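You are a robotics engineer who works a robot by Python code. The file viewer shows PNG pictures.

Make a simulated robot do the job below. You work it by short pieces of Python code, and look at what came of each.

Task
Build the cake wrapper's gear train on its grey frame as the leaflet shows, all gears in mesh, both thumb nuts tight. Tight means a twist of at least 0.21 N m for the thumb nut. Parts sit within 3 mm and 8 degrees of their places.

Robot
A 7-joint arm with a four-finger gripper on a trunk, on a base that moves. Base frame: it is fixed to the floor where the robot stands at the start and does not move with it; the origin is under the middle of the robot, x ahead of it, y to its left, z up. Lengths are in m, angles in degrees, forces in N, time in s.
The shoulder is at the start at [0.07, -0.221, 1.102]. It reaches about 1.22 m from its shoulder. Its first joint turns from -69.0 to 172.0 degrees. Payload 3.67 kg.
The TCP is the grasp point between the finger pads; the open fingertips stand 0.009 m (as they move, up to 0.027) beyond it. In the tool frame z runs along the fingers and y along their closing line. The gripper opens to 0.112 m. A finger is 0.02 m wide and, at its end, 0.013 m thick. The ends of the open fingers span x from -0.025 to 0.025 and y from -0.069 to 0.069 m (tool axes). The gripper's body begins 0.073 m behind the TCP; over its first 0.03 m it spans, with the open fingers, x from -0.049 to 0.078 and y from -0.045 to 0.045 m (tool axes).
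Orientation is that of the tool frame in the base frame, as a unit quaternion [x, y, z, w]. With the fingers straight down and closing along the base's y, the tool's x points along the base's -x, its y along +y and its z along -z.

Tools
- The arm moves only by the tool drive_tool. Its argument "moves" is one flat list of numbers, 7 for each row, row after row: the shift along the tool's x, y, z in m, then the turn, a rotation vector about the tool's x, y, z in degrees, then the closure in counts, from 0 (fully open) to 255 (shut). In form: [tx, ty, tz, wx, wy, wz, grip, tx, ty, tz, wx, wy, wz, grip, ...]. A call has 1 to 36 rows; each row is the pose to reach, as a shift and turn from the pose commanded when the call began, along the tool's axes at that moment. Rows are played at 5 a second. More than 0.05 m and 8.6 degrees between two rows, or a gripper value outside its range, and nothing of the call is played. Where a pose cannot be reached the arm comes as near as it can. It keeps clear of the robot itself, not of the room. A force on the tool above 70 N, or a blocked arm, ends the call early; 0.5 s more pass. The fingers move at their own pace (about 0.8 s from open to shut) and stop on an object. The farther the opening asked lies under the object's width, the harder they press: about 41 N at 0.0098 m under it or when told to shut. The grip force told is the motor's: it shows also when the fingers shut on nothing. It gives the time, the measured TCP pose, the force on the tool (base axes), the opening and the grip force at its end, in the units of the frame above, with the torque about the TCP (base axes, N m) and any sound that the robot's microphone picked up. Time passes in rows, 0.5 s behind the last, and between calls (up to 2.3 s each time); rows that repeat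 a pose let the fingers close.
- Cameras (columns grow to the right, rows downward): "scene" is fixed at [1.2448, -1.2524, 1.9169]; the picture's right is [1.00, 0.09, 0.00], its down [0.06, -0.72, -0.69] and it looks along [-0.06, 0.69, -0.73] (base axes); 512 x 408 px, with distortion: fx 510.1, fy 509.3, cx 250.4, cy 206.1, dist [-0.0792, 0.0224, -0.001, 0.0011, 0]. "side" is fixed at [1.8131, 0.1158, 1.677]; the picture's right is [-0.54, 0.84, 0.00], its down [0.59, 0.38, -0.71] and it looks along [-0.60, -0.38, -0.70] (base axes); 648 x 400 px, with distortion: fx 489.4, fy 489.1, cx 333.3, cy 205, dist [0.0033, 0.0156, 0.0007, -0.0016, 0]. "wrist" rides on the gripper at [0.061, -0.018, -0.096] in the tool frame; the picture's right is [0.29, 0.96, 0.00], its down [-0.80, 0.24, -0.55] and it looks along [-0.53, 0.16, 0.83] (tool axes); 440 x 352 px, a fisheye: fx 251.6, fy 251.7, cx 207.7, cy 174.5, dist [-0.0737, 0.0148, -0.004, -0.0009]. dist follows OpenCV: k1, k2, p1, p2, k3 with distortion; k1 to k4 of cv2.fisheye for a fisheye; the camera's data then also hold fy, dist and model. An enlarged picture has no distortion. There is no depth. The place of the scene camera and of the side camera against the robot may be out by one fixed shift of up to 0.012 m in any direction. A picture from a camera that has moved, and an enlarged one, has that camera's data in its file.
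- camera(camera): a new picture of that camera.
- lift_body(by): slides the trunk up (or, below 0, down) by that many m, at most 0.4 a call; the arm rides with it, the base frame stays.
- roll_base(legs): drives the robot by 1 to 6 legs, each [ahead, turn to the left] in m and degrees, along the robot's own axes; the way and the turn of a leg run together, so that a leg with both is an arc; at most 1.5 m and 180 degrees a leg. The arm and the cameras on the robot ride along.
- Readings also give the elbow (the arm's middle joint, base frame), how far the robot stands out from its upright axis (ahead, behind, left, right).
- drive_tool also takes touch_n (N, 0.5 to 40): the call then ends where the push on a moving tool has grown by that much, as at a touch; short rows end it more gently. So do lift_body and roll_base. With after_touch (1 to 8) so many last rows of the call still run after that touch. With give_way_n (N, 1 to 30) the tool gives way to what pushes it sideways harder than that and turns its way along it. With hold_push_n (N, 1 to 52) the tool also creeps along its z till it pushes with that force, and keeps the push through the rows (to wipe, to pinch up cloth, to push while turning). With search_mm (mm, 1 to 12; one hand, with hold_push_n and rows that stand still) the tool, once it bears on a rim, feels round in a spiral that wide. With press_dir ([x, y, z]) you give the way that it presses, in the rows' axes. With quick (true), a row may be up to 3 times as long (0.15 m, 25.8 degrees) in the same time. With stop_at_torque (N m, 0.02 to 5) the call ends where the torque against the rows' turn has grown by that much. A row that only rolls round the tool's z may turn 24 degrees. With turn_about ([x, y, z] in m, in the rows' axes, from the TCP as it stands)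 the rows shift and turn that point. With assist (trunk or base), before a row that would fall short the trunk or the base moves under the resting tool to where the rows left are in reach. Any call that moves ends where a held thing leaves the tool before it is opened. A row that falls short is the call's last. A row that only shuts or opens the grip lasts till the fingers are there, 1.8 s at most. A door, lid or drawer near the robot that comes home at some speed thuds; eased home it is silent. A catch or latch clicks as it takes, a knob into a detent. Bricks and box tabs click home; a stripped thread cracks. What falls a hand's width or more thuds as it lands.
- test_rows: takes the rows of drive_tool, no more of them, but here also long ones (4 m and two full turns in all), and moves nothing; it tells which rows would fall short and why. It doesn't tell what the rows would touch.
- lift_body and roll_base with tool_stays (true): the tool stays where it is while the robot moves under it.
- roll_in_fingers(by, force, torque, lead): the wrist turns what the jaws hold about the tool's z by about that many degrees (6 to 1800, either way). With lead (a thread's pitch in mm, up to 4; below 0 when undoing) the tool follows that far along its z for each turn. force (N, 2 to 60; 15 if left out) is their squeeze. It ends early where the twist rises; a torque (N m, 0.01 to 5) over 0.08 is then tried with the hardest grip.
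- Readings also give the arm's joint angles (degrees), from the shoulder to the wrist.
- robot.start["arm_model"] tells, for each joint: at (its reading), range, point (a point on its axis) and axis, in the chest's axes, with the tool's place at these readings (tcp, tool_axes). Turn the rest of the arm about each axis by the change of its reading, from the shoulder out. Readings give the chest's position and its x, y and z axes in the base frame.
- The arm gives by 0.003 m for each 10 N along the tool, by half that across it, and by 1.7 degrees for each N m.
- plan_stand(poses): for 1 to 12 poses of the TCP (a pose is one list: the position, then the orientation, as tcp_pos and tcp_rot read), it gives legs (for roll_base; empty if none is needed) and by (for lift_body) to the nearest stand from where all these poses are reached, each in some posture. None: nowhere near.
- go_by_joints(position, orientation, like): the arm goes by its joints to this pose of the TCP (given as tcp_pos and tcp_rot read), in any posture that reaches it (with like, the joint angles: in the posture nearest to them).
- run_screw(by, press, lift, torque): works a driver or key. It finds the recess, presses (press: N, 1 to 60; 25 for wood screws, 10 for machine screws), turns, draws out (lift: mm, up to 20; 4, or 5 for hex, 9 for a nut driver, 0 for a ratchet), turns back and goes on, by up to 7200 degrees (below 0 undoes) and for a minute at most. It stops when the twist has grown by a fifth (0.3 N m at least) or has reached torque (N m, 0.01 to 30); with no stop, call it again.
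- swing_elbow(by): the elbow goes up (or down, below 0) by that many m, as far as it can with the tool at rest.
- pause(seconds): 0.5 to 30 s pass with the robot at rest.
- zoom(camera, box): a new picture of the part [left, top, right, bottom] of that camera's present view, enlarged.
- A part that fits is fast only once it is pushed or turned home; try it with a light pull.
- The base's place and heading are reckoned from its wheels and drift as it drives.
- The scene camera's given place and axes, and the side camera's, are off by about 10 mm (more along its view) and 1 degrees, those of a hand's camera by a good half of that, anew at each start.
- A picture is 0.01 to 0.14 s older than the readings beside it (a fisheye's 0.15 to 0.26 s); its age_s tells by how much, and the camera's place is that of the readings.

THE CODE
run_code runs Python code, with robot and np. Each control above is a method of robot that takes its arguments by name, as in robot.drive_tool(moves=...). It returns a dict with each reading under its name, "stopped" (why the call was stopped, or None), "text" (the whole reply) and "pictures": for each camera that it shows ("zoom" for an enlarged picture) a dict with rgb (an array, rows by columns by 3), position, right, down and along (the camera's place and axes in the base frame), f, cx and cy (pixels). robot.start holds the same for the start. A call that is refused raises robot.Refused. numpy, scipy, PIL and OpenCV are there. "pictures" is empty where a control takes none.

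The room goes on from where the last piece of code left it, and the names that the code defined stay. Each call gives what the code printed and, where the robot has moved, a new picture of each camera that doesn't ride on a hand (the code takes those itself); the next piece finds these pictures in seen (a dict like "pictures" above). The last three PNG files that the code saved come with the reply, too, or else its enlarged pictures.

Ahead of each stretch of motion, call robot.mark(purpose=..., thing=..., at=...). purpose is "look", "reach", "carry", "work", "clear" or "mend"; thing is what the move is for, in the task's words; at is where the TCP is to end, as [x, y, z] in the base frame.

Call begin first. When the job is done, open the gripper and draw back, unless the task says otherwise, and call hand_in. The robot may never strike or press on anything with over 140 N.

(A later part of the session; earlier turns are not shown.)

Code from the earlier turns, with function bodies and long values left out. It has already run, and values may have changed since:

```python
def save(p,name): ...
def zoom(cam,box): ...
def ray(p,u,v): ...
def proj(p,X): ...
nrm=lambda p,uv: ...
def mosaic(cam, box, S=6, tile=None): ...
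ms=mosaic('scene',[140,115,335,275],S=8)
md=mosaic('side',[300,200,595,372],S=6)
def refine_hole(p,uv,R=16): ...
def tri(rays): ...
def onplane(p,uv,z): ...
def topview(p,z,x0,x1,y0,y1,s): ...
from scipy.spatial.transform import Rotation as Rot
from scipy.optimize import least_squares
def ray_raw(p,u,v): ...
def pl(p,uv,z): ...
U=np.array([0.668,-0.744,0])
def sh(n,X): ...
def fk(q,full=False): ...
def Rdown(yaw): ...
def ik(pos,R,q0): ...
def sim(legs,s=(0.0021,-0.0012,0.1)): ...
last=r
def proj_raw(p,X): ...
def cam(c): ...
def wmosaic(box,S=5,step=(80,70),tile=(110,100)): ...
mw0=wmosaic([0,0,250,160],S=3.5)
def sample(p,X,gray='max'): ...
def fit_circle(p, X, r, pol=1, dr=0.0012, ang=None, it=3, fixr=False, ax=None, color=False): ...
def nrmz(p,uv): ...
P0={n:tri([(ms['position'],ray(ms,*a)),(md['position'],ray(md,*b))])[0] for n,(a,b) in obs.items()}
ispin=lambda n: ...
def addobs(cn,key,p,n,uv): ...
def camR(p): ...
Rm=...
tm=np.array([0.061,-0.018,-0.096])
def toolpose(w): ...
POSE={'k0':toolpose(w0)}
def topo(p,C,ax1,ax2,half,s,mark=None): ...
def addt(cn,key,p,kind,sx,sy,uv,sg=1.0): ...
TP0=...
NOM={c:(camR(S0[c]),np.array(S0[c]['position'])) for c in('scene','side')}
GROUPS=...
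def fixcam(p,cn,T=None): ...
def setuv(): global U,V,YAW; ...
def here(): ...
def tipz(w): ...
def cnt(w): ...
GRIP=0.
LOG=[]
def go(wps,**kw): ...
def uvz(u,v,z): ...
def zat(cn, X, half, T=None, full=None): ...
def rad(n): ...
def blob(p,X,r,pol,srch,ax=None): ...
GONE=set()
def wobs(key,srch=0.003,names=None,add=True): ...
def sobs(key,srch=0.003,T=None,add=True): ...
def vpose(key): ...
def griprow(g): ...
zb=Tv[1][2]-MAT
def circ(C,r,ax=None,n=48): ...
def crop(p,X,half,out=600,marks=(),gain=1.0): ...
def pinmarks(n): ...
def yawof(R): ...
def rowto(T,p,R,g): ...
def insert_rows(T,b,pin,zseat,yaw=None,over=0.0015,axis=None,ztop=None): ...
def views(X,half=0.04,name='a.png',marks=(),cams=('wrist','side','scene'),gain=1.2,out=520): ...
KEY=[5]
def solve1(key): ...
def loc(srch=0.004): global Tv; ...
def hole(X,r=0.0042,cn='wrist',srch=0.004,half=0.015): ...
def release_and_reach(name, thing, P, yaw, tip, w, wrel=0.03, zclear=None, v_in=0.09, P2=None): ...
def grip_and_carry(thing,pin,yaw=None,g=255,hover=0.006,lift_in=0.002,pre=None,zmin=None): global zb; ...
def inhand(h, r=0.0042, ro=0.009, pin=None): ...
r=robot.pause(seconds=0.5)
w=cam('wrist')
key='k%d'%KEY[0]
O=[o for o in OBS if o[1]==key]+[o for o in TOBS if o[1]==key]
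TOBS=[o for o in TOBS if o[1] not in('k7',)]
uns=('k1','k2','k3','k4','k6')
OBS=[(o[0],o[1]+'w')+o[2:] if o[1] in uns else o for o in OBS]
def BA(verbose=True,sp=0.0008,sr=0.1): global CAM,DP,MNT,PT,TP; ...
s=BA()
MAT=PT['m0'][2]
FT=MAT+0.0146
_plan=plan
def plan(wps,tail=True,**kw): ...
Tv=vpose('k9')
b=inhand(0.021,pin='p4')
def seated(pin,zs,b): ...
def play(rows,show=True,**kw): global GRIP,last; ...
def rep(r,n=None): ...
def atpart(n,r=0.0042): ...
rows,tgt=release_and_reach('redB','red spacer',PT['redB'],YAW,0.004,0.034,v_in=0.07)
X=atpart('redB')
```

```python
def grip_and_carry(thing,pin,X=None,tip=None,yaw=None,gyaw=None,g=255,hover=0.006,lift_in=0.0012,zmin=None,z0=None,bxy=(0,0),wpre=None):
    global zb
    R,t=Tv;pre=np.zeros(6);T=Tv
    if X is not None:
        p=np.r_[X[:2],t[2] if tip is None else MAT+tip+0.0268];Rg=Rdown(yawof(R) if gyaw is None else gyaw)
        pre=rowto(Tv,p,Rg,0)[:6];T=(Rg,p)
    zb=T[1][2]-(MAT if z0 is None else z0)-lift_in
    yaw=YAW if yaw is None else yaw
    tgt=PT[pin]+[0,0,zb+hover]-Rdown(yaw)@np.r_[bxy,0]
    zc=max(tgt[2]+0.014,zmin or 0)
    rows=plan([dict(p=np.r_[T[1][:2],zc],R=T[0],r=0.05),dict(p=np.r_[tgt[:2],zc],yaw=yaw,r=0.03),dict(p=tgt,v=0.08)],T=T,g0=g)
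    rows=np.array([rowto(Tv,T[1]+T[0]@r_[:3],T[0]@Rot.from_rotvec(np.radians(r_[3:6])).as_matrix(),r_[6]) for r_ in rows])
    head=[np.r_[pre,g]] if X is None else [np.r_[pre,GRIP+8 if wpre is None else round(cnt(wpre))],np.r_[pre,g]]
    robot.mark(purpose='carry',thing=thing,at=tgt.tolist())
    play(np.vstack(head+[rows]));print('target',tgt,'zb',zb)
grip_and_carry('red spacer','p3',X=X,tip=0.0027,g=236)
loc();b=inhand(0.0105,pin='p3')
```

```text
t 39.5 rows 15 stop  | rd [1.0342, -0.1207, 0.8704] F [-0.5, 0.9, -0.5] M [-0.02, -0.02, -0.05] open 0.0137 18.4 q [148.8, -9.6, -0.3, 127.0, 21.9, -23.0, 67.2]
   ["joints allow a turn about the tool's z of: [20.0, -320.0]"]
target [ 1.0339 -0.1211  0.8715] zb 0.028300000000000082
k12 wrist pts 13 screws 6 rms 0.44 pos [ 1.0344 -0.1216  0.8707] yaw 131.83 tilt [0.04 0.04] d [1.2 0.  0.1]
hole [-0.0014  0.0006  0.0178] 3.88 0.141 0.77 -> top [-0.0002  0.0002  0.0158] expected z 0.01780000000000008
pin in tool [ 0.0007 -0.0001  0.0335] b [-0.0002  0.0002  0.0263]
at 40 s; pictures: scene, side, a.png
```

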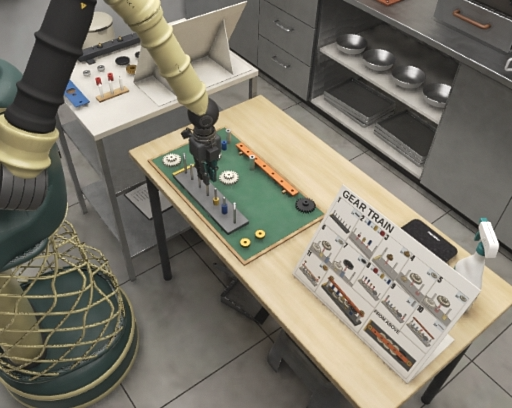

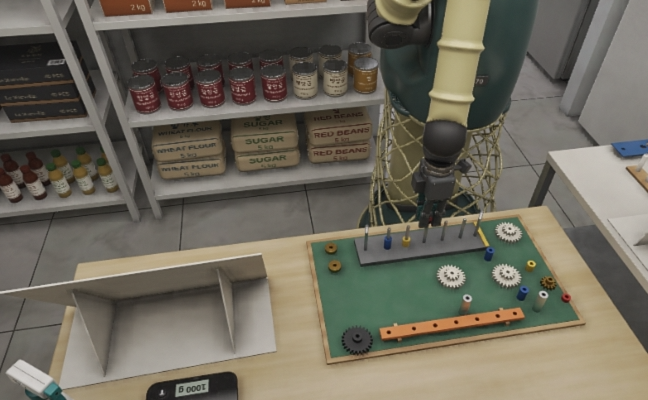

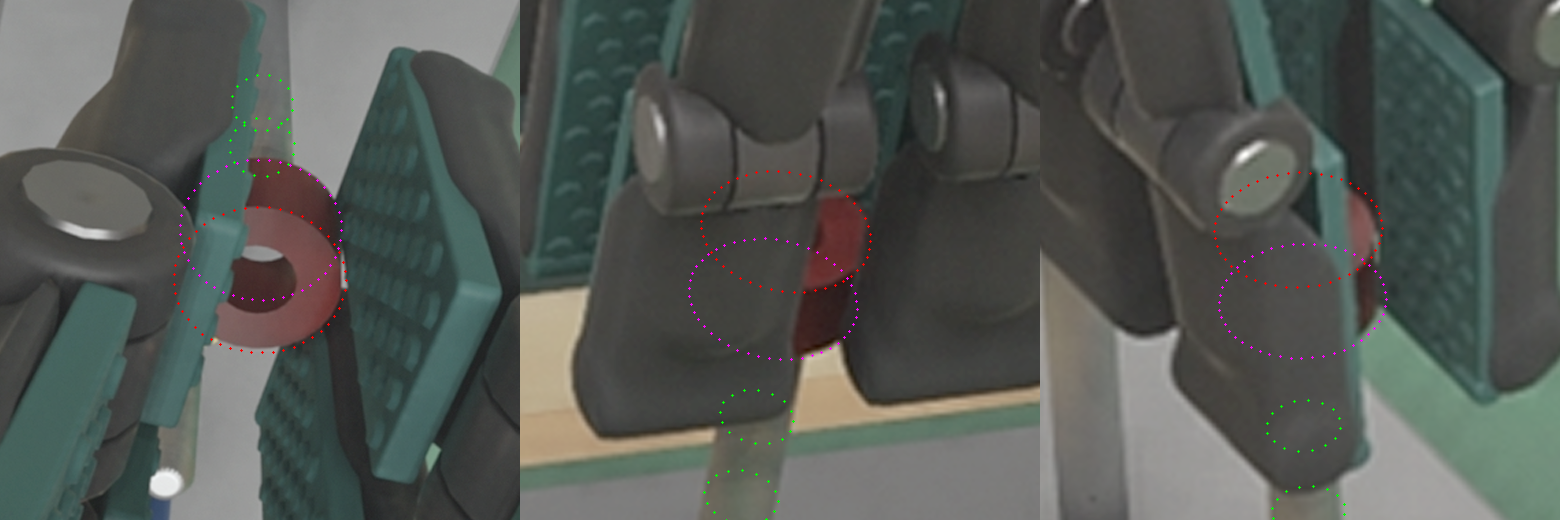

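```python
b=np.array([-0.0002,0.0001,0.0267])
rows,tgt=insert_rows(Tv,b,'p3',FT,over=0.0015)
robot.mark(purpose='carry',thing='red spacer',at=tgt.tolist())
play(rows,touch_n=6);print(tgt)
seated('p3',FT,b)
```

```text
t 43.3 rows 15 stop stopped in row 15: the force on the tool changed by as much as was asked; the commanded pose now lies on the r | rd [1.0335, -0.1205, 0.8001] F [-1.1, 0.0, 0.5] M [0.02, -0.02, 0.0] open 0.0137 18.8 q [140.6, -8.1, 0.6, 126.2, 22.8, -15.2, 65.8]
   ["joints allow a turn about the tool's z of: [50.0, -320.0]"]
[ 1.0337 -0.121   0.7995]
k13 wrist pts 4 screws 6 rms 0.21 pos [ 1.034  -0.1214  0.8001] yaw 132.30 tilt [ 0.02 -0.05] d [-0.1 -0.4 -0.4]
underside over seat 0.6 mm xy [ 0.3 -0.4]
at 43 s; pictures: scene, side, a.png
```

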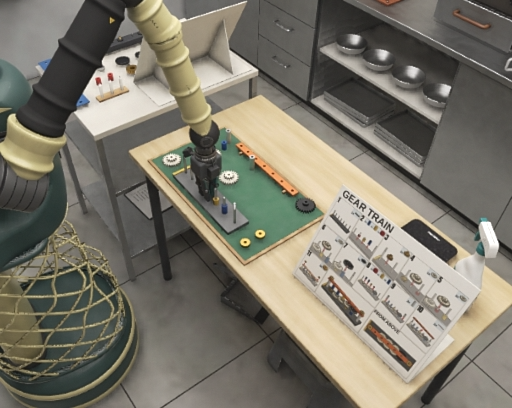

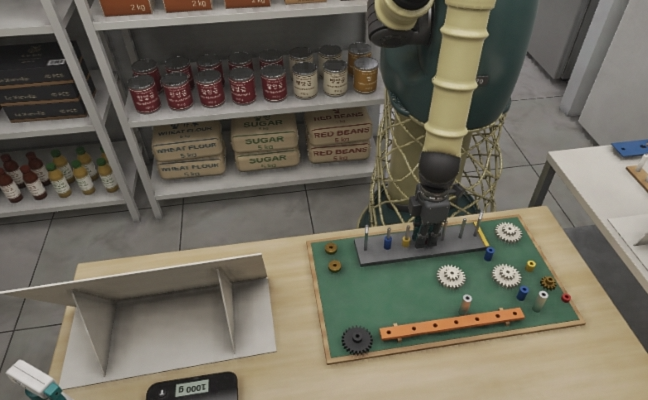

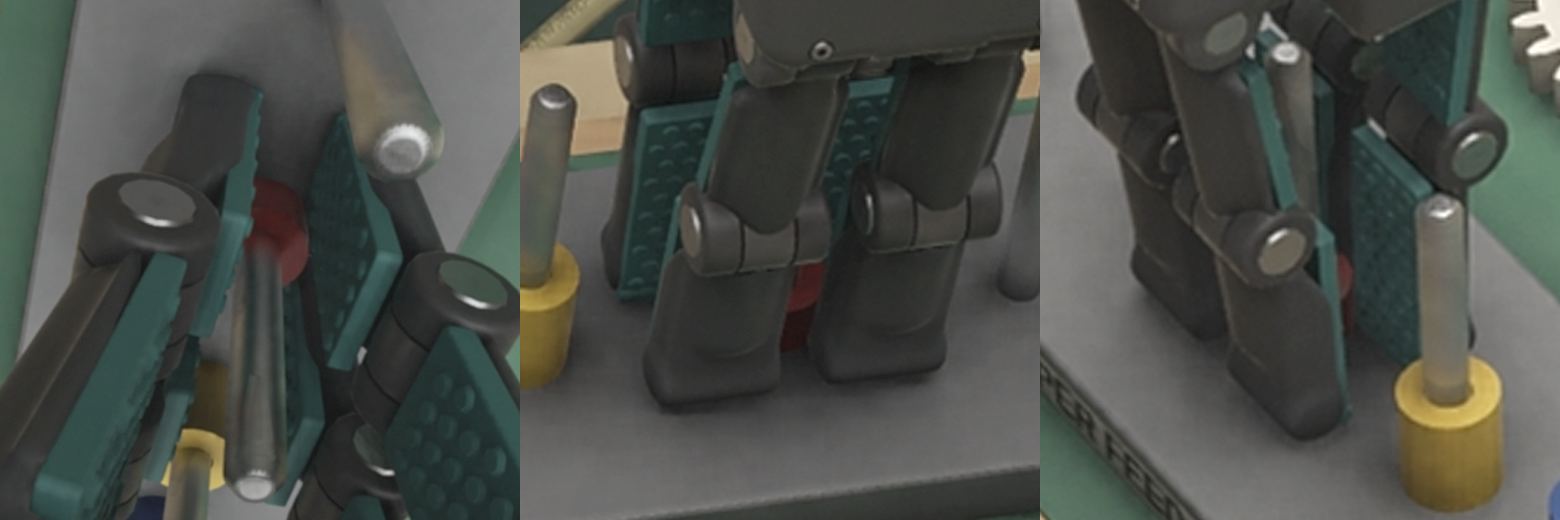

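```python
def phase(p,C,r,N,ang=None,chan=None,ax=None):
    # angle (deg, base frame, from +x) of a tooth, modulo 360/N
    a=np.radians(np.arange(0,360,0.5));rs=np.array(r) if np.ndim(r) else np.array([r])
    X=np.array(C)+rs[:,None,None]*np.stack([np.cos(a),np.sin(a),0*a],-1)[None]
    g=sample(p,X,'rgb');g=(g[...,0] if chan is None else g@np.array(chan)).mean(0)
    w=np.ones_like(a) if ang is None else np.clip(1-np.abs((np.degrees(a)-ang[0]+180)%360-180)/ang[1],0,1)**.5
    g=g-(g*w).sum()/w.sum();c=(w*g*np.exp(1j*N*a)).sum()/w.sum()
    return (np.degrees(np.angle(c))/N)%(360/N),abs(c)
cd=fixcam(md,'side');cs=fixcam(ms,'scene');cw=fixcam(mw0,'wrist',vpose('k0'))
RS=[.0145,.015,.0155,.016];RB=[.0295,.030,.0305,.031]
for n in('pinion','wA','wB','wC','black'):
    for c in(cd,cs,cw):
        o=[]
        if n!='black': o+=[np.round(phase(c,PT[n]-[0,0,.011 if n=='pinion' else .0005],RS,12),1)]
        if n!='pinion': o+=[np.round(phase(c,PT[n]-[0,0,.011],RB,24,chan=(1,-.6,.6) if n=='black' else None),1)]
        print(n,o,end=' | ')
    print()
rows,tgt=release_and_reach('pinion','brass pinion',PT['pinion'],YAW,0.0135,0.030,v_in=0.08)
tr=robot.test_rows(moves=rows.ravel().tolist())['text'];print(tr)
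if tr.startswith('every row'):
    play(rows);print(tgt);X=atpart('pinion')
```

```text
pinion [array([11.7, 21.6])] | pinion [array([12. , 20.8])] | pinion [array([11.9, 50.4])] | 
wA [array([27.1, 20.9]), array([ 4.5, 37.5])] | wA [array([26.8, 30.9]), array([ 4.5, 44.6])] | wA [array([27.1, 24.2]), array([ 4.6, 49.8])] | 
wB [array([27.7, 21.8]), array([ 5.2, 39. ])] | wB [array([28.2, 31.4]), array([ 5.2, 46.3])] | wB [array([27.8, 25.5]), array([ 5.3, 47.8])] | 
wC [array([13.2, 21.6]), array([ 6. , 39.6])] | wC [array([13.1, 26.8]), array([ 6. , 45.8])] | wC [array([13.6, 23.4]), array([ 6. , 40.6])] | 
black [array([ 3.7, 10.8])] | black [array([4.2, 6.4])] | black [array([3.4, 4.9])] | 
every row is in reach
t 47.3 rows 18 stop  | rd [0.9871, 0.1682, 0.7979] F [0.0, 1.4, -0.6] M [0.03, 0.01, -0.02] open 0.03 0.0 q [131.6, -15.3, 20.6, 98.2, -10.6, -32.3, 116.6]
   ["joints allow a turn about the tool's z of: [10.0, -330.0]"]
[0.9883 0.1657 0.7985]
k14 wrist pts 4 screws 6 rms 0.77 pos [0.9895 0.1652 0.7983] yaw 131.74 tilt [-0.11  0.1 ] d [ 0.2 -1.1 -0.5]
part in tool [ 0.001  -0.0007  0.0189] 4.19 0.011 0.97 vs map [-0.  -0.2] tips over mat 13.3
at 47 s; pictures: scene, side, a.png
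```

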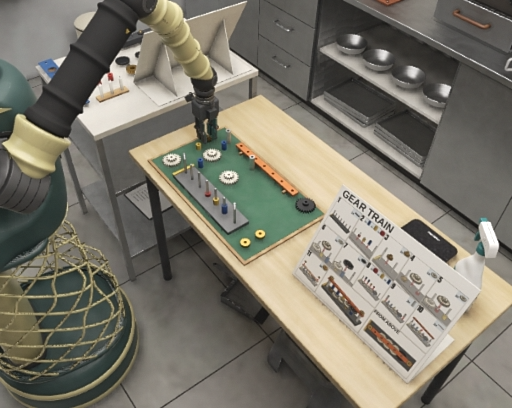

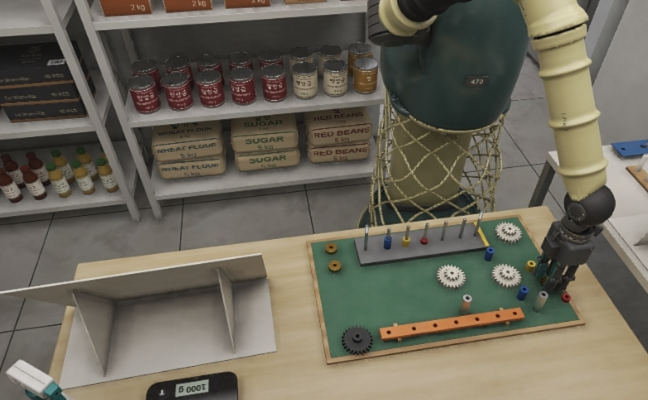

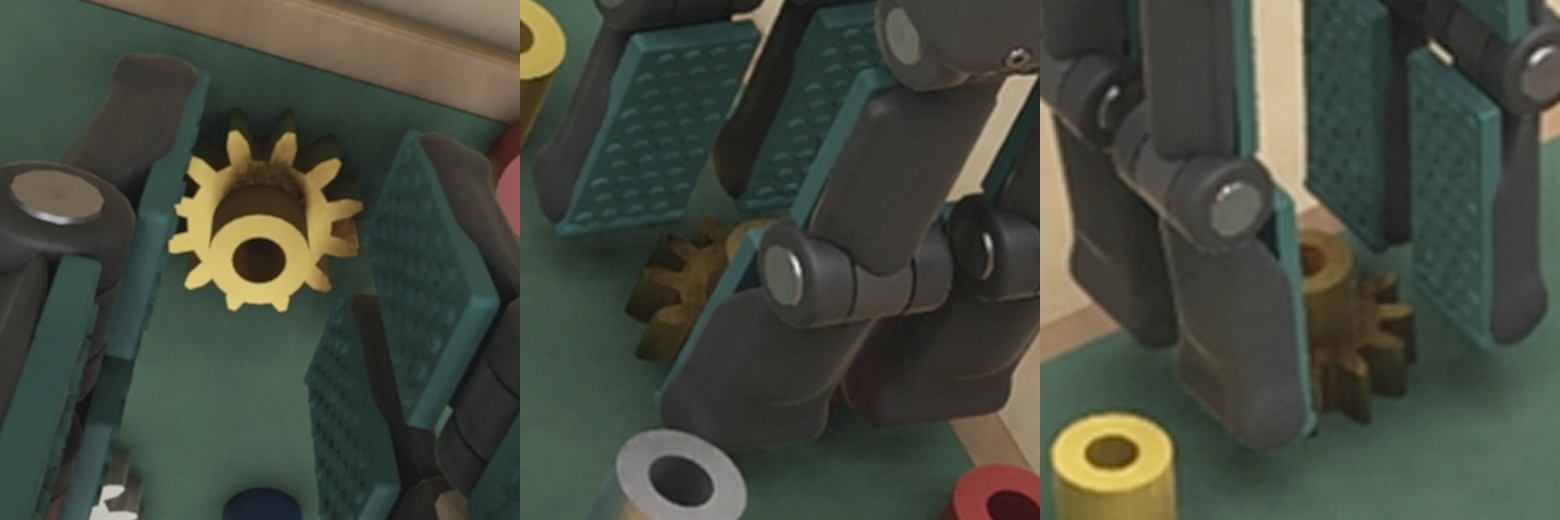

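```python
grip_and_carry('brass pinion','p1',X=X,tip=0.013,g=250,lift_in=0.002,zmin=PT['p0'][2]+0.006+0.039,yaw=YAW-0.2)
loc();b=inhand(0.021,ro=0.008,pin='p1')
```

```text
t 50.6 rows 15 stop  | rd [0.9722, -0.0528, 0.8823] F [0.7, 0.0, -0.6] M [-0.01, 0.01, -0.03] open 0.0106 30.2 q [149.1, -3.0, 15.8, 126.4, -14.5, -23.8, 111.3]
   ["joints allow a turn about the tool's z of: [70.0, -330.0]"]
target [ 0.9729 -0.0534  0.8811] zb 0.037800000000000056
k15 wrist pts 11 screws 6 rms 0.35 pos [ 0.9729 -0.0526  0.8814] yaw 131.79 tilt [ 0.2  -0.26] d [-0.1 -0.5 -0.1]
hole [ 0.0007 -0.0002  0.0168] 4.22 0.053 0.39 -> top [-0.0002  0.0001  0.0184] expected z 0.016800000000000054
pin in tool [-0.0003 -0.0005  0.0441] b [-0.0002  0.0001  0.0394]
at 51 s; pictures: scene, side, a.png
```

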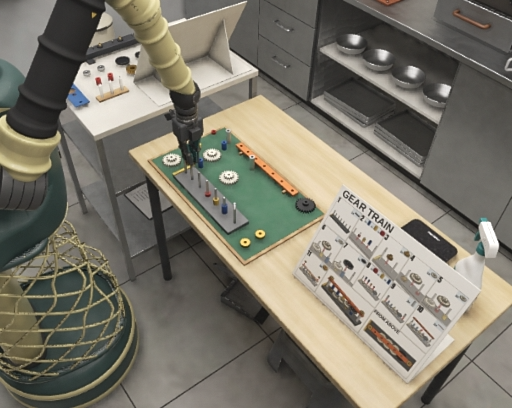

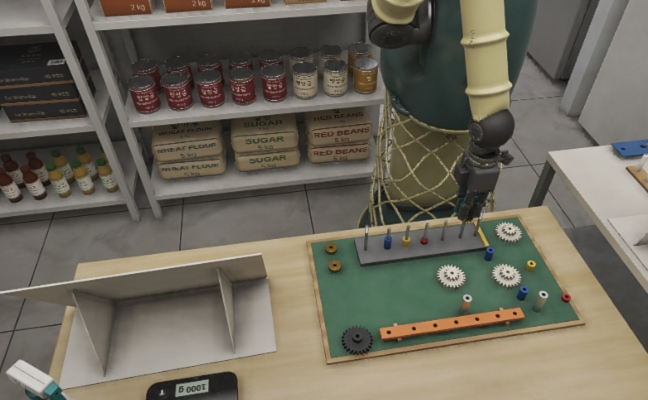

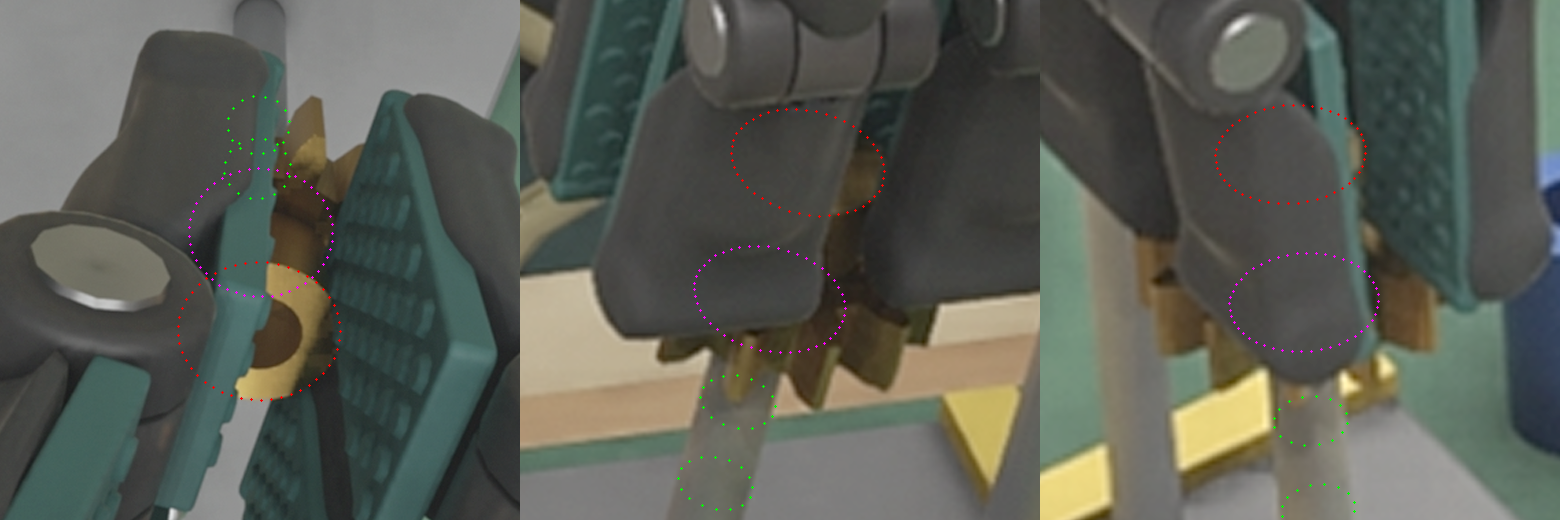

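```python
rows,tgt=insert_rows(Tv,b,'p1',FT,over=0.002)
robot.mark(purpose='carry',thing='brass pinion',at=tgt.tolist())
play(rows,touch_n=6);print(tgt)
seated('p1',FT,b)
```

```text
t 54.4 rows 15 stop stopped in row 15: the force on the tool changed by as much as was asked; the commanded pose now lies on the r | rd [0.9726, -0.0533, 0.8118] F [-0.7, 0.0, 1.2] M [0.0, 0.02, 0.0] open 0.0106 30.4 q [141.6, -5.5, 13.9, 126.0, -15.7, -15.8, 112.3]
   ["joints allow a turn about the tool's z of: [70.0, -330.0]"]
[ 0.9727 -0.0533  0.8122]
k16 wrist pts 7 screws 5 rms 0.40 pos [ 0.973  -0.0535  0.8115] yaw 131.78 tilt [0.16 0.21] d [ 0.7  0.9 -0.3]
underside over seat -0.6 mm xy [ 0.3 -0.1]
at 54 s; pictures: scene, side, a.png
```

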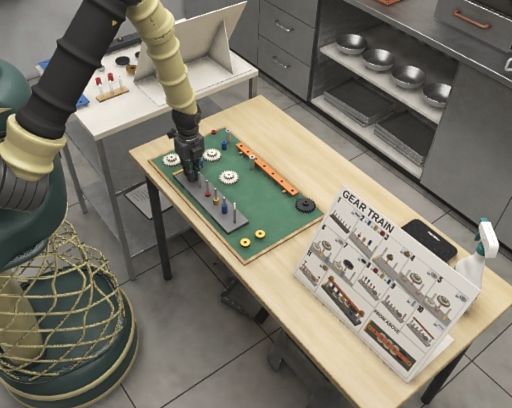

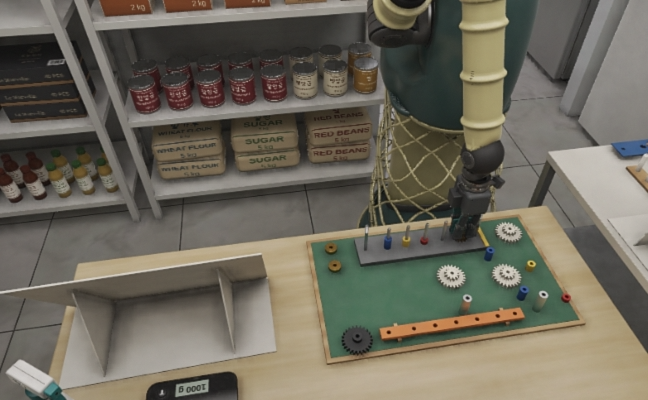

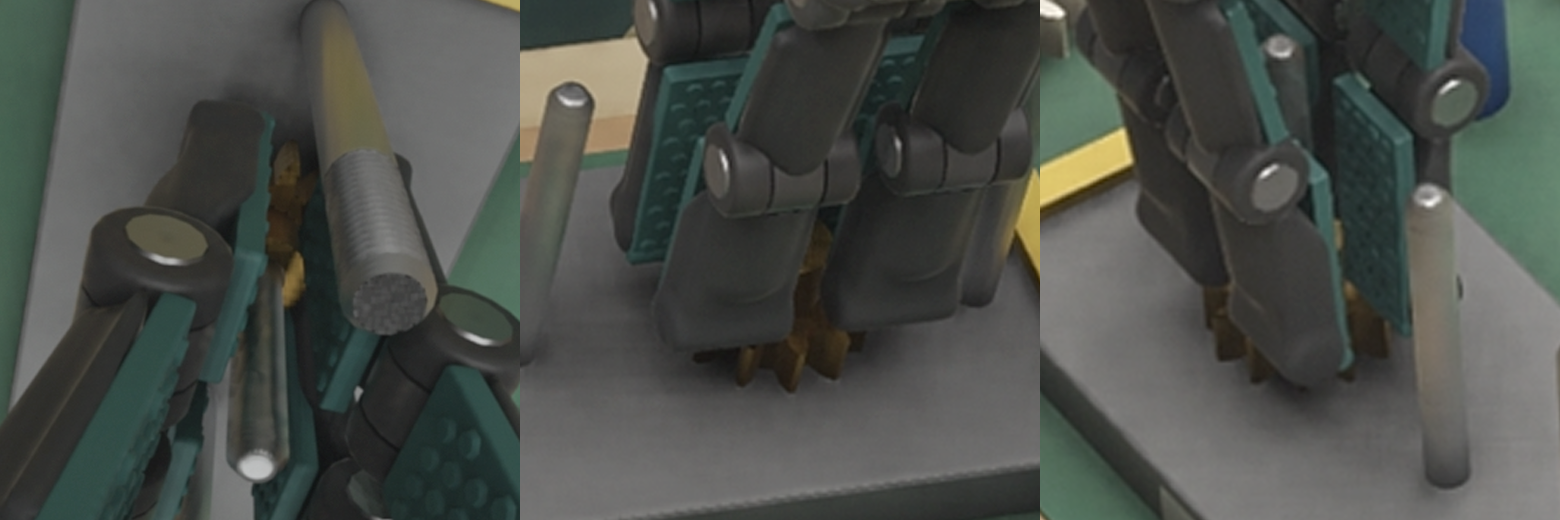

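```python
def toothyaw(ph,near): return near+((ph-near+15)%30-15)
gy=147.0
rows,tgt=release_and_reach('wA','white gear',PT['wA'],gy,0.0132,0.048,wrel=0.026,v_in=0.08)
tr=robot.test_rows(moves=rows.ravel().tolist())['text'];print(tr)
if tr.startswith('every row'):
    play(rows);print(tgt);X=atpart('wA')
    p=zat('wrist',X,0.04,Tv);print('phases',phase(p,X-[0,0,.0005],RS,12),phase(p,X-[0,0,.011],RB,24))
    for cn in('side','scene'):
        C=np.r_[PT['p1'][:2],FT+.010];p=zat(cn,C,0.03);print(cn,'pinion phase',phase(p,C,RS,12,chan=(1,0,-1)))
    views(C,0.03,'b.png',cams=('side','scene'))
```

```text
every row is in reach
t 57.6 rows 14 stop  | rd [0.8861, 0.0421, 0.8002] F [-0.2, -0.4, 0.8] M [-0.03, -0.01, 0.0] open 0.0481 0.1 q [140.7, -14.4, 24.3, 121.5, -15.9, -18.1, 110.4]
   ["joints allow a turn about the tool's z of: [0.0, -330.0]"]
[0.8865 0.0402 0.7982]
k17 wrist pts 4 screws 7 rms 0.63 pos [0.8874 0.0407 0.7996] yaw 146.84 tilt [-0.   -0.17] d [ 0.4 -1.   0. ]
part in tool [ 0.0006 -0.0003  0.0203] 4.24 0.012 0.97 vs map [0.2 0.5] tips over mat 14.6
phases (np.float64(27.1800911579253), np.float64(16.234094036108814)) (np.float64(4.6176944589898055), np.float64(19.360266687961825))
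side pinion phase (np.float64(7.781363910247791), np.float64(5.582120672391426))
scene pinion phase (np.float64(7.55481171019476), np.float64(14.356399002263112))
at 58 s; pictures: scene, side, a.png, b.png
```

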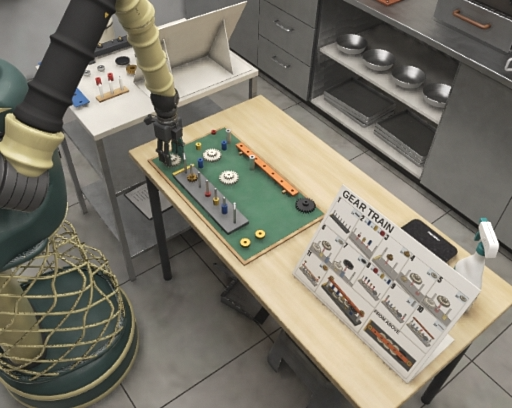

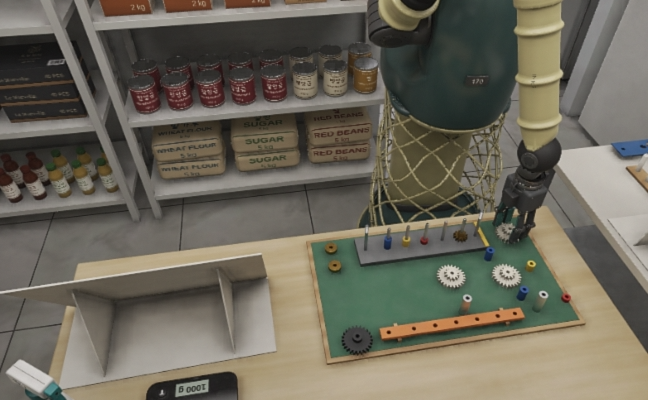

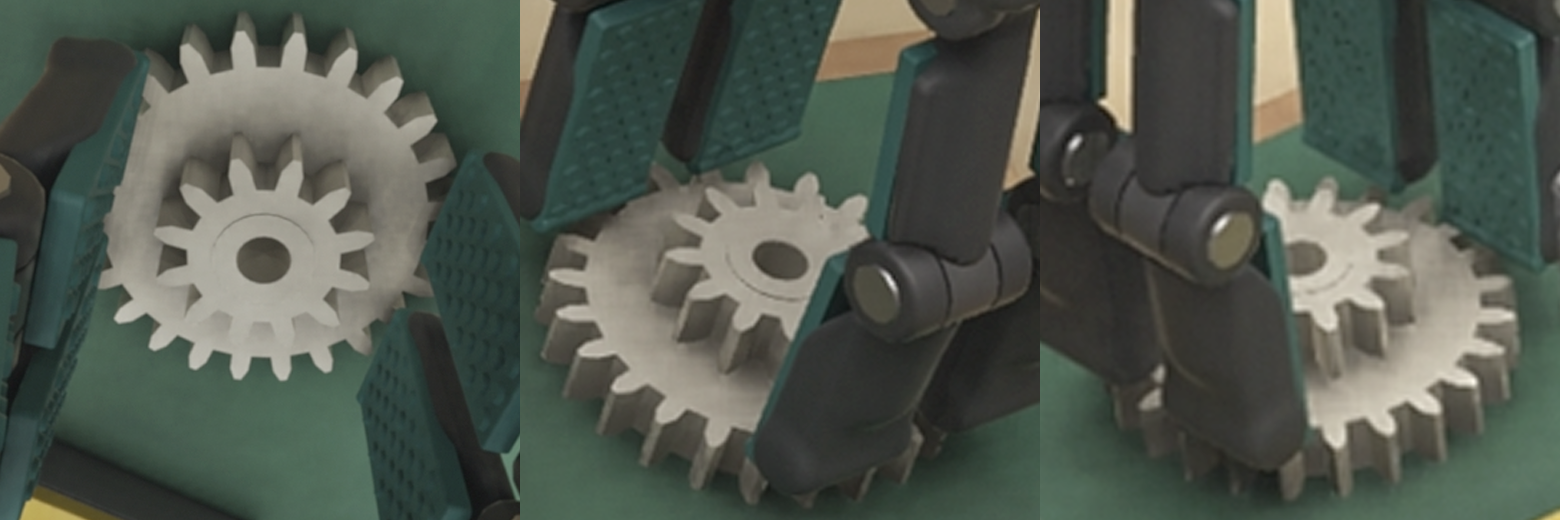

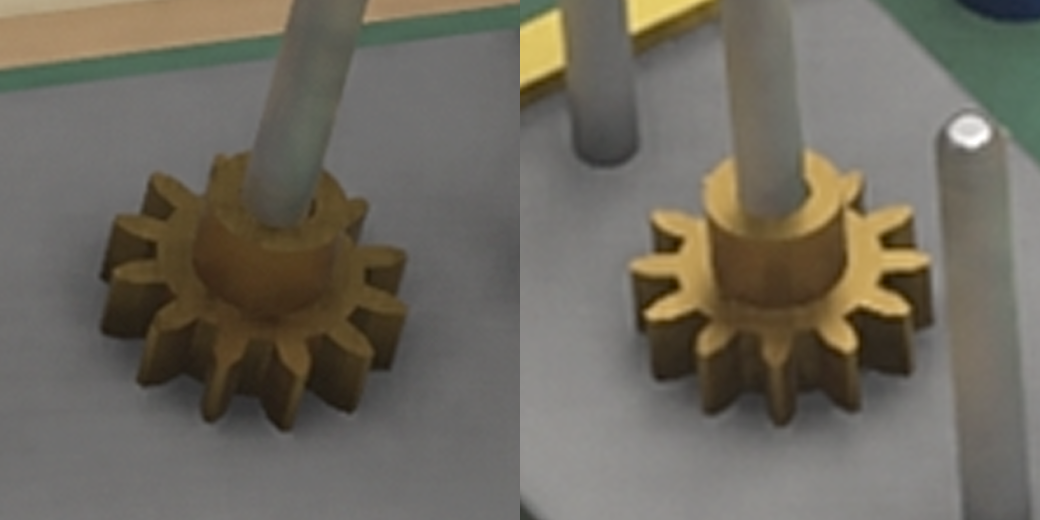

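```python
UA=np.degrees(np.arctan2(U[1],U[0]))
def wrap(a,m): return (a+m/2)%m-m/2
def need_big(ph_small): # base-frame tooth angle (mod 15) the next big wheel needs
    return (UA+7.5-wrap(ph_small-UA,30)/2)%15
NB=need_big(7.65);dy=wrap(NB-4.6-(YAW-147.1),15);print(NB,dy)
grip_and_carry('white gear','p2',X=X,tip=0.0125,gyaw=147.1,g=198,lift_in=0.0005,zmin=PT['p0'][2]+0.010+0.039,yaw=YAW+dy,wpre=0.042)
loc()
def gear_inhand(pin,hub=0.021):
    R,t=Tv;ax=(R[:,0],R[:,1])
    Xt=t+R@[0,0,zb-hub];rays=[]
    p=zat('wrist',Xt,0.04,Tv);X,rr,e,sc=hole(Xt);print('wrist hole',R.T@(X-t),round(rr*1000,2),round(e,3),round(float(sc),2))
    return X,p
X,p=gear_inhand('p2')
print('phases',phase(p,X-[0,0,.0005],RS,12),phase(p,X-[0,0,.011],RB,24),'need',NB)
mk=[(circ(X-[0,0,.011],.0325,n=96),(255,0,0)),(circ(X-[0,0,.021],.0325,n=96),(0,0,255)),(circ(X,.0043),(255,0,0))]
views(X-[0,0,.011],.04,marks=mk)
```

```text
6.6121256619641855 2.154041887321405
t 61.4 rows 14 stop  | rd [1.0021, -0.0869, 0.8806] F [0.3, -0.7, -0.8] M [0.03, 0.0, -0.03] open 0.0305 18.6 q [148.9, 0.8, 12.0, 127.0, -17.2, -23.6, 106.1]
   ["joints allow a turn about the tool's z of: [90.0, -320.0]"]
target [ 1.0035 -0.0872  0.882 ] zb 0.0388
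k18 wrist pts 16 screws 6 rms 0.51 pos [ 1.0028 -0.0869  0.8804] yaw 134.26 tilt [-0.01 -0.01] d [-0.  -0.1  1. ]
wrist hole [-0.001   0.0001  0.0178] 4.25 0.011 0.95
phases (np.float64(14.16014824602822), np.float64(12.714521654754876)) (np.float64(6.359608195111753), np.float64(7.72878882936742)) need 6.6121256619641855
at 61 s; pictures: scene, side, a.png
```

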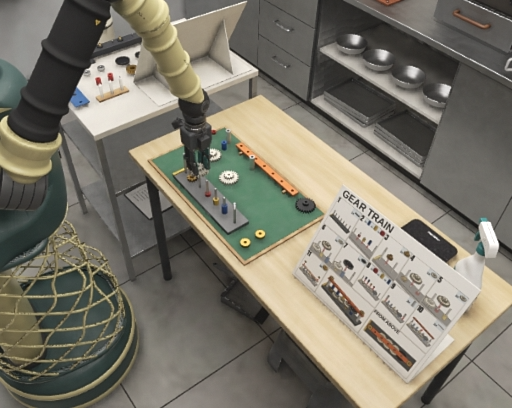

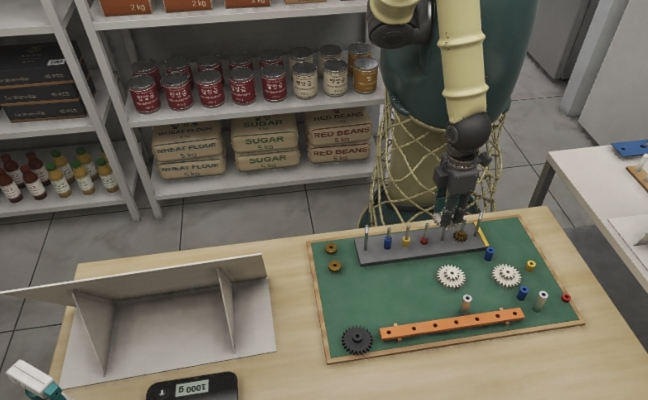

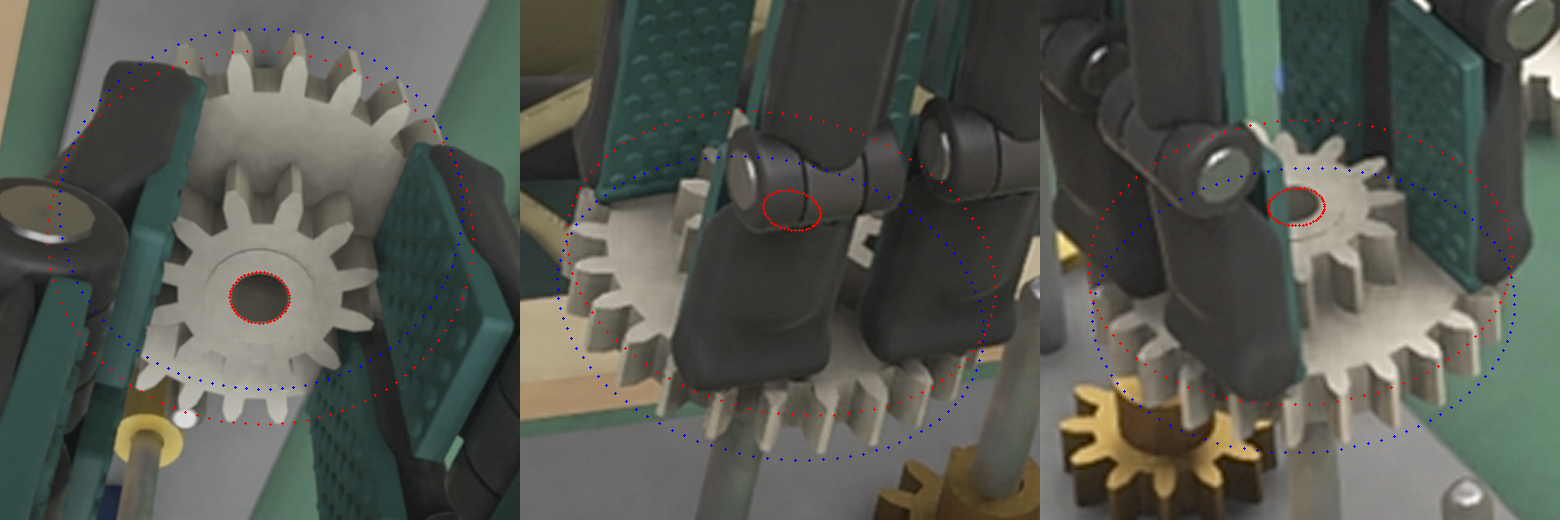

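```python
def bore3d(X,show=True):
    R,t=Tv;cwp=t+R@MNT[1];d=X-cwp;d/=-d[2]
    ps=zat('scene',X,0.04);pd=zat('side',X,0.04);best=[]
    a=np.radians(np.arange(0,360,5));D=np.stack([np.cos(a),np.sin(a),0*a],-1)
    for dz in np.arange(-0.003,0.0041,0.0002):
        C=X-d*dz
        sc=np.clip(sample(ps,C+D*.0047)-sample(ps,C+D*.0037),0,None).mean()
        best.append((sc,dz))
    sc,dz=max(best);C=X-d*dz;print('bore',R.T@(C-t),'dz %.1f'%(dz*1000),'score',np.round(sc,1))
    return C
C=bore3d(X);R,t=Tv
b=R.T@(C-t)+[0,0,0.021];print('b',b,'pin',R.T@(PT['p2']-t))
mk=[(circ(C-[0,0,.011],.0325,n=96),(255,0,0)),(circ(C-[0,0,.021],.0325,n=96),(0,0,255)),(circ(C,.0043),(255,0,0))]
views(C-[0,0,.011],.04,'b.png',marks=mk)
if abs(b[0])<0.0008:
    rows,tgt=insert_rows(Tv,b,'p2',FT,over=0.002,yaw=yawof(R)+0.1)
    robot.mark(purpose='carry',thing='white gear',at=tgt.tolist())
    play(rows,touch_n=6);print(tgt)
    seated('p2',FT,b)
```

```text
bore [-0.0006  0.      0.0172] dz 0.6 score 42.7
b [-0.0006  0.      0.0382] pin [-0.0007  0.0003  0.0431]
t 65.3 rows 15 stop stopped in row 15: the force on the tool changed by as much as was asked; the commanded pose now lies on the r | rd [1.0014, -0.0856, 0.8108] F [0.4, 0.0, 0.1] M [0.04, 0.02, -0.01] open 0.0305 18.2 q [141.3, -1.7, 10.4, 126.4, -18.7, -16.2, 107.6]
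   ["joints allow a turn about the tool's z of: [110.0, -330.0]"]
[ 1.0031 -0.0868  0.811 ]
k19 wrist pts 10 screws 7 rms 0.48 pos [ 1.0033 -0.0869  0.8108] yaw 134.30 tilt [-0.06 -0.07] d [ 0.9 -0.1 -0.4]
underside over seat -0.2 mm xy [ 0.2 -0.2]
at 65 s; pictures: scene, side, b.png, a.png
```

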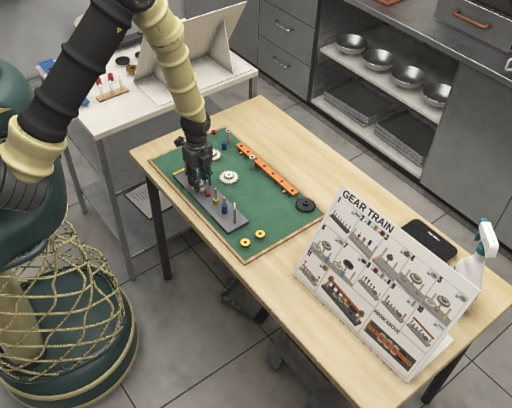

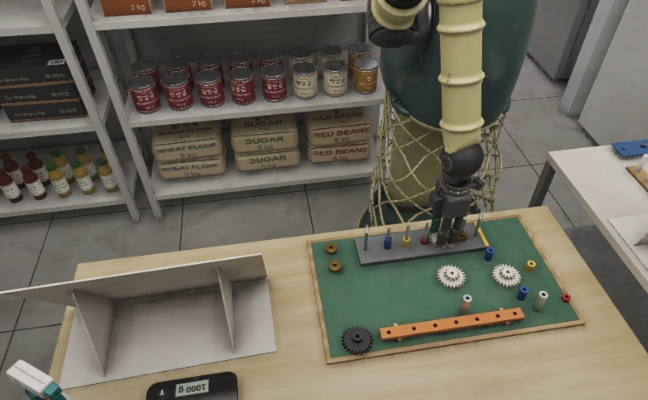

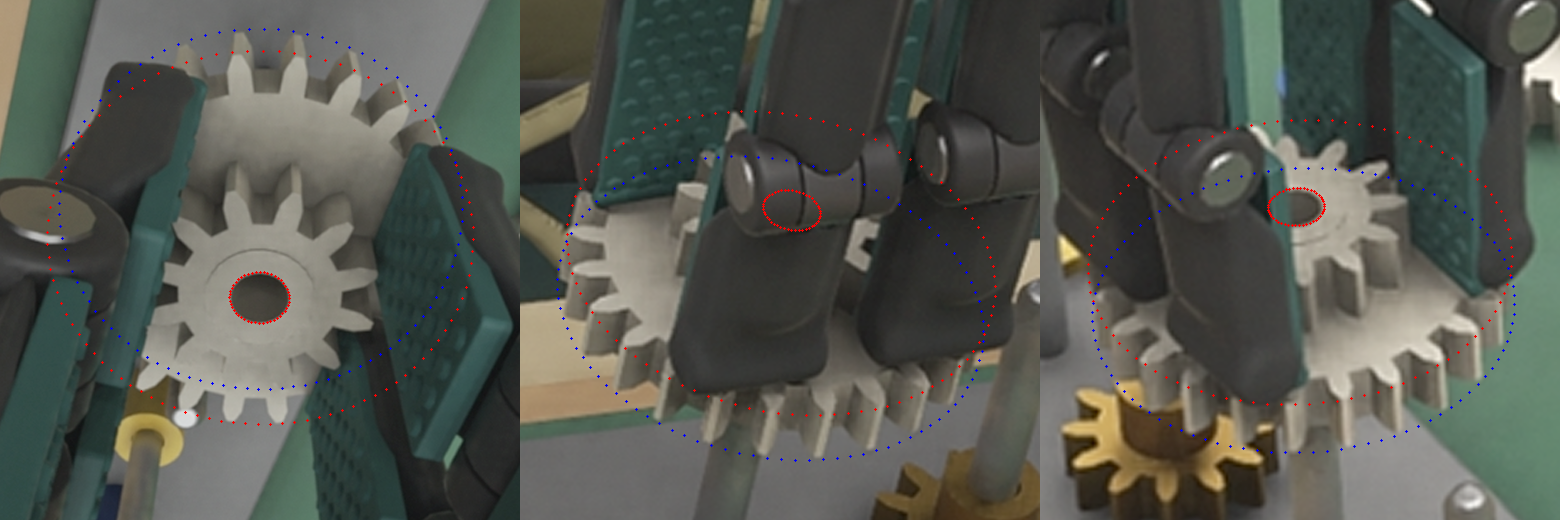

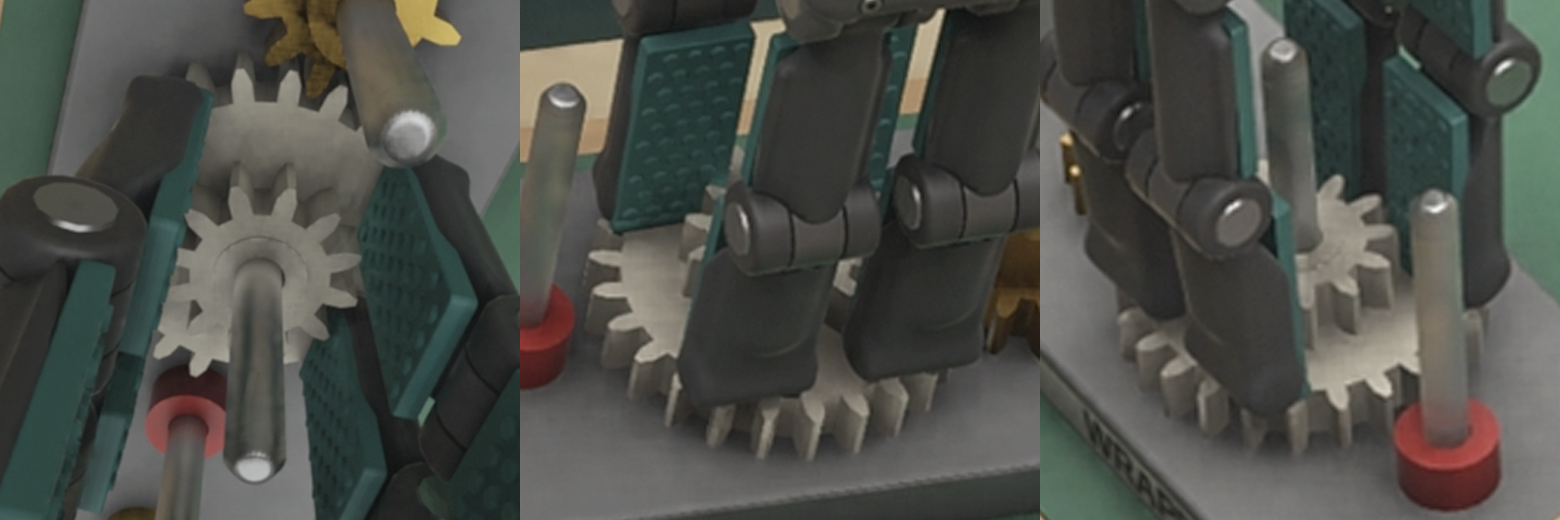

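```python
def small_phase(pin,z):
    out=[]
    for cn in('side','scene'):
        C=np.r_[PT[pin][:2],z];p=zat(cn,C,0.04)
        out.append((cn,np.round(phase(p,C-[0,0,.0005],RS,12),1),np.round(phase(p,C-[0,0,.011],RB,24),1)))
    print(pin,out);views(C,0.045,'b.png',cams=('side','scene'));return out
rows,tgt=release_and_reach('wB','white gear',PT['wB'],147.8,0.0130,0.048,wrel=0.046,v_in=0.08)
tr=robot.test_rows(moves=rows.ravel().tolist())['text'];print(tr)
if tr.startswith('every row'):
    play(rows);print(tgt);X=atpart('wB')
    p=zat('wrist',X,0.04,Tv);print('phases',phase(p,X-[0,0,.0005],RS,12),phase(p,X-[0,0,.011],RB,24))
    small_phase('p2',FT+0.021)
```

```text
every row is in reach
t 68.8 rows 15 stop  | rd [1.0168, 0.0787, 0.7984] F [0.9, 0.2, -0.8] M [-0.01, -0.01, -0.01] open 0.0474 0.1 q [133.3, -7.2, 19.0, 107.1, -19.0, -27.8, 102.0]
   ["joints allow a turn about the tool's z of: [60.0, -310.0]"]
[1.0193 0.0792 0.798 ]
k20 wrist pts 5 screws 7 rms 0.60 pos [1.0182 0.0785 0.7982] yaw 147.74 tilt [-0.21  0.12] d [ 0.5 -1.7  0.6]
part in tool [-0.0007  0.0012  0.0189] 4.24 0.012 0.95 vs map [ 0.1 -0. ] tips over mat 13.2
phases (np.float64(27.745461165456682), np.float64(16.462738855913397)) (np.float64(5.1652568765187965), np.float64(19.89932561143118))
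p2 [('side', array([13.8, 17.5]), array([ 6.4, 29.6])), ('scene', array([13.8, 24.1]), array([ 6.4, 33. ]))]
at 69 s; pictures: scene, side, a.png, b.png
```

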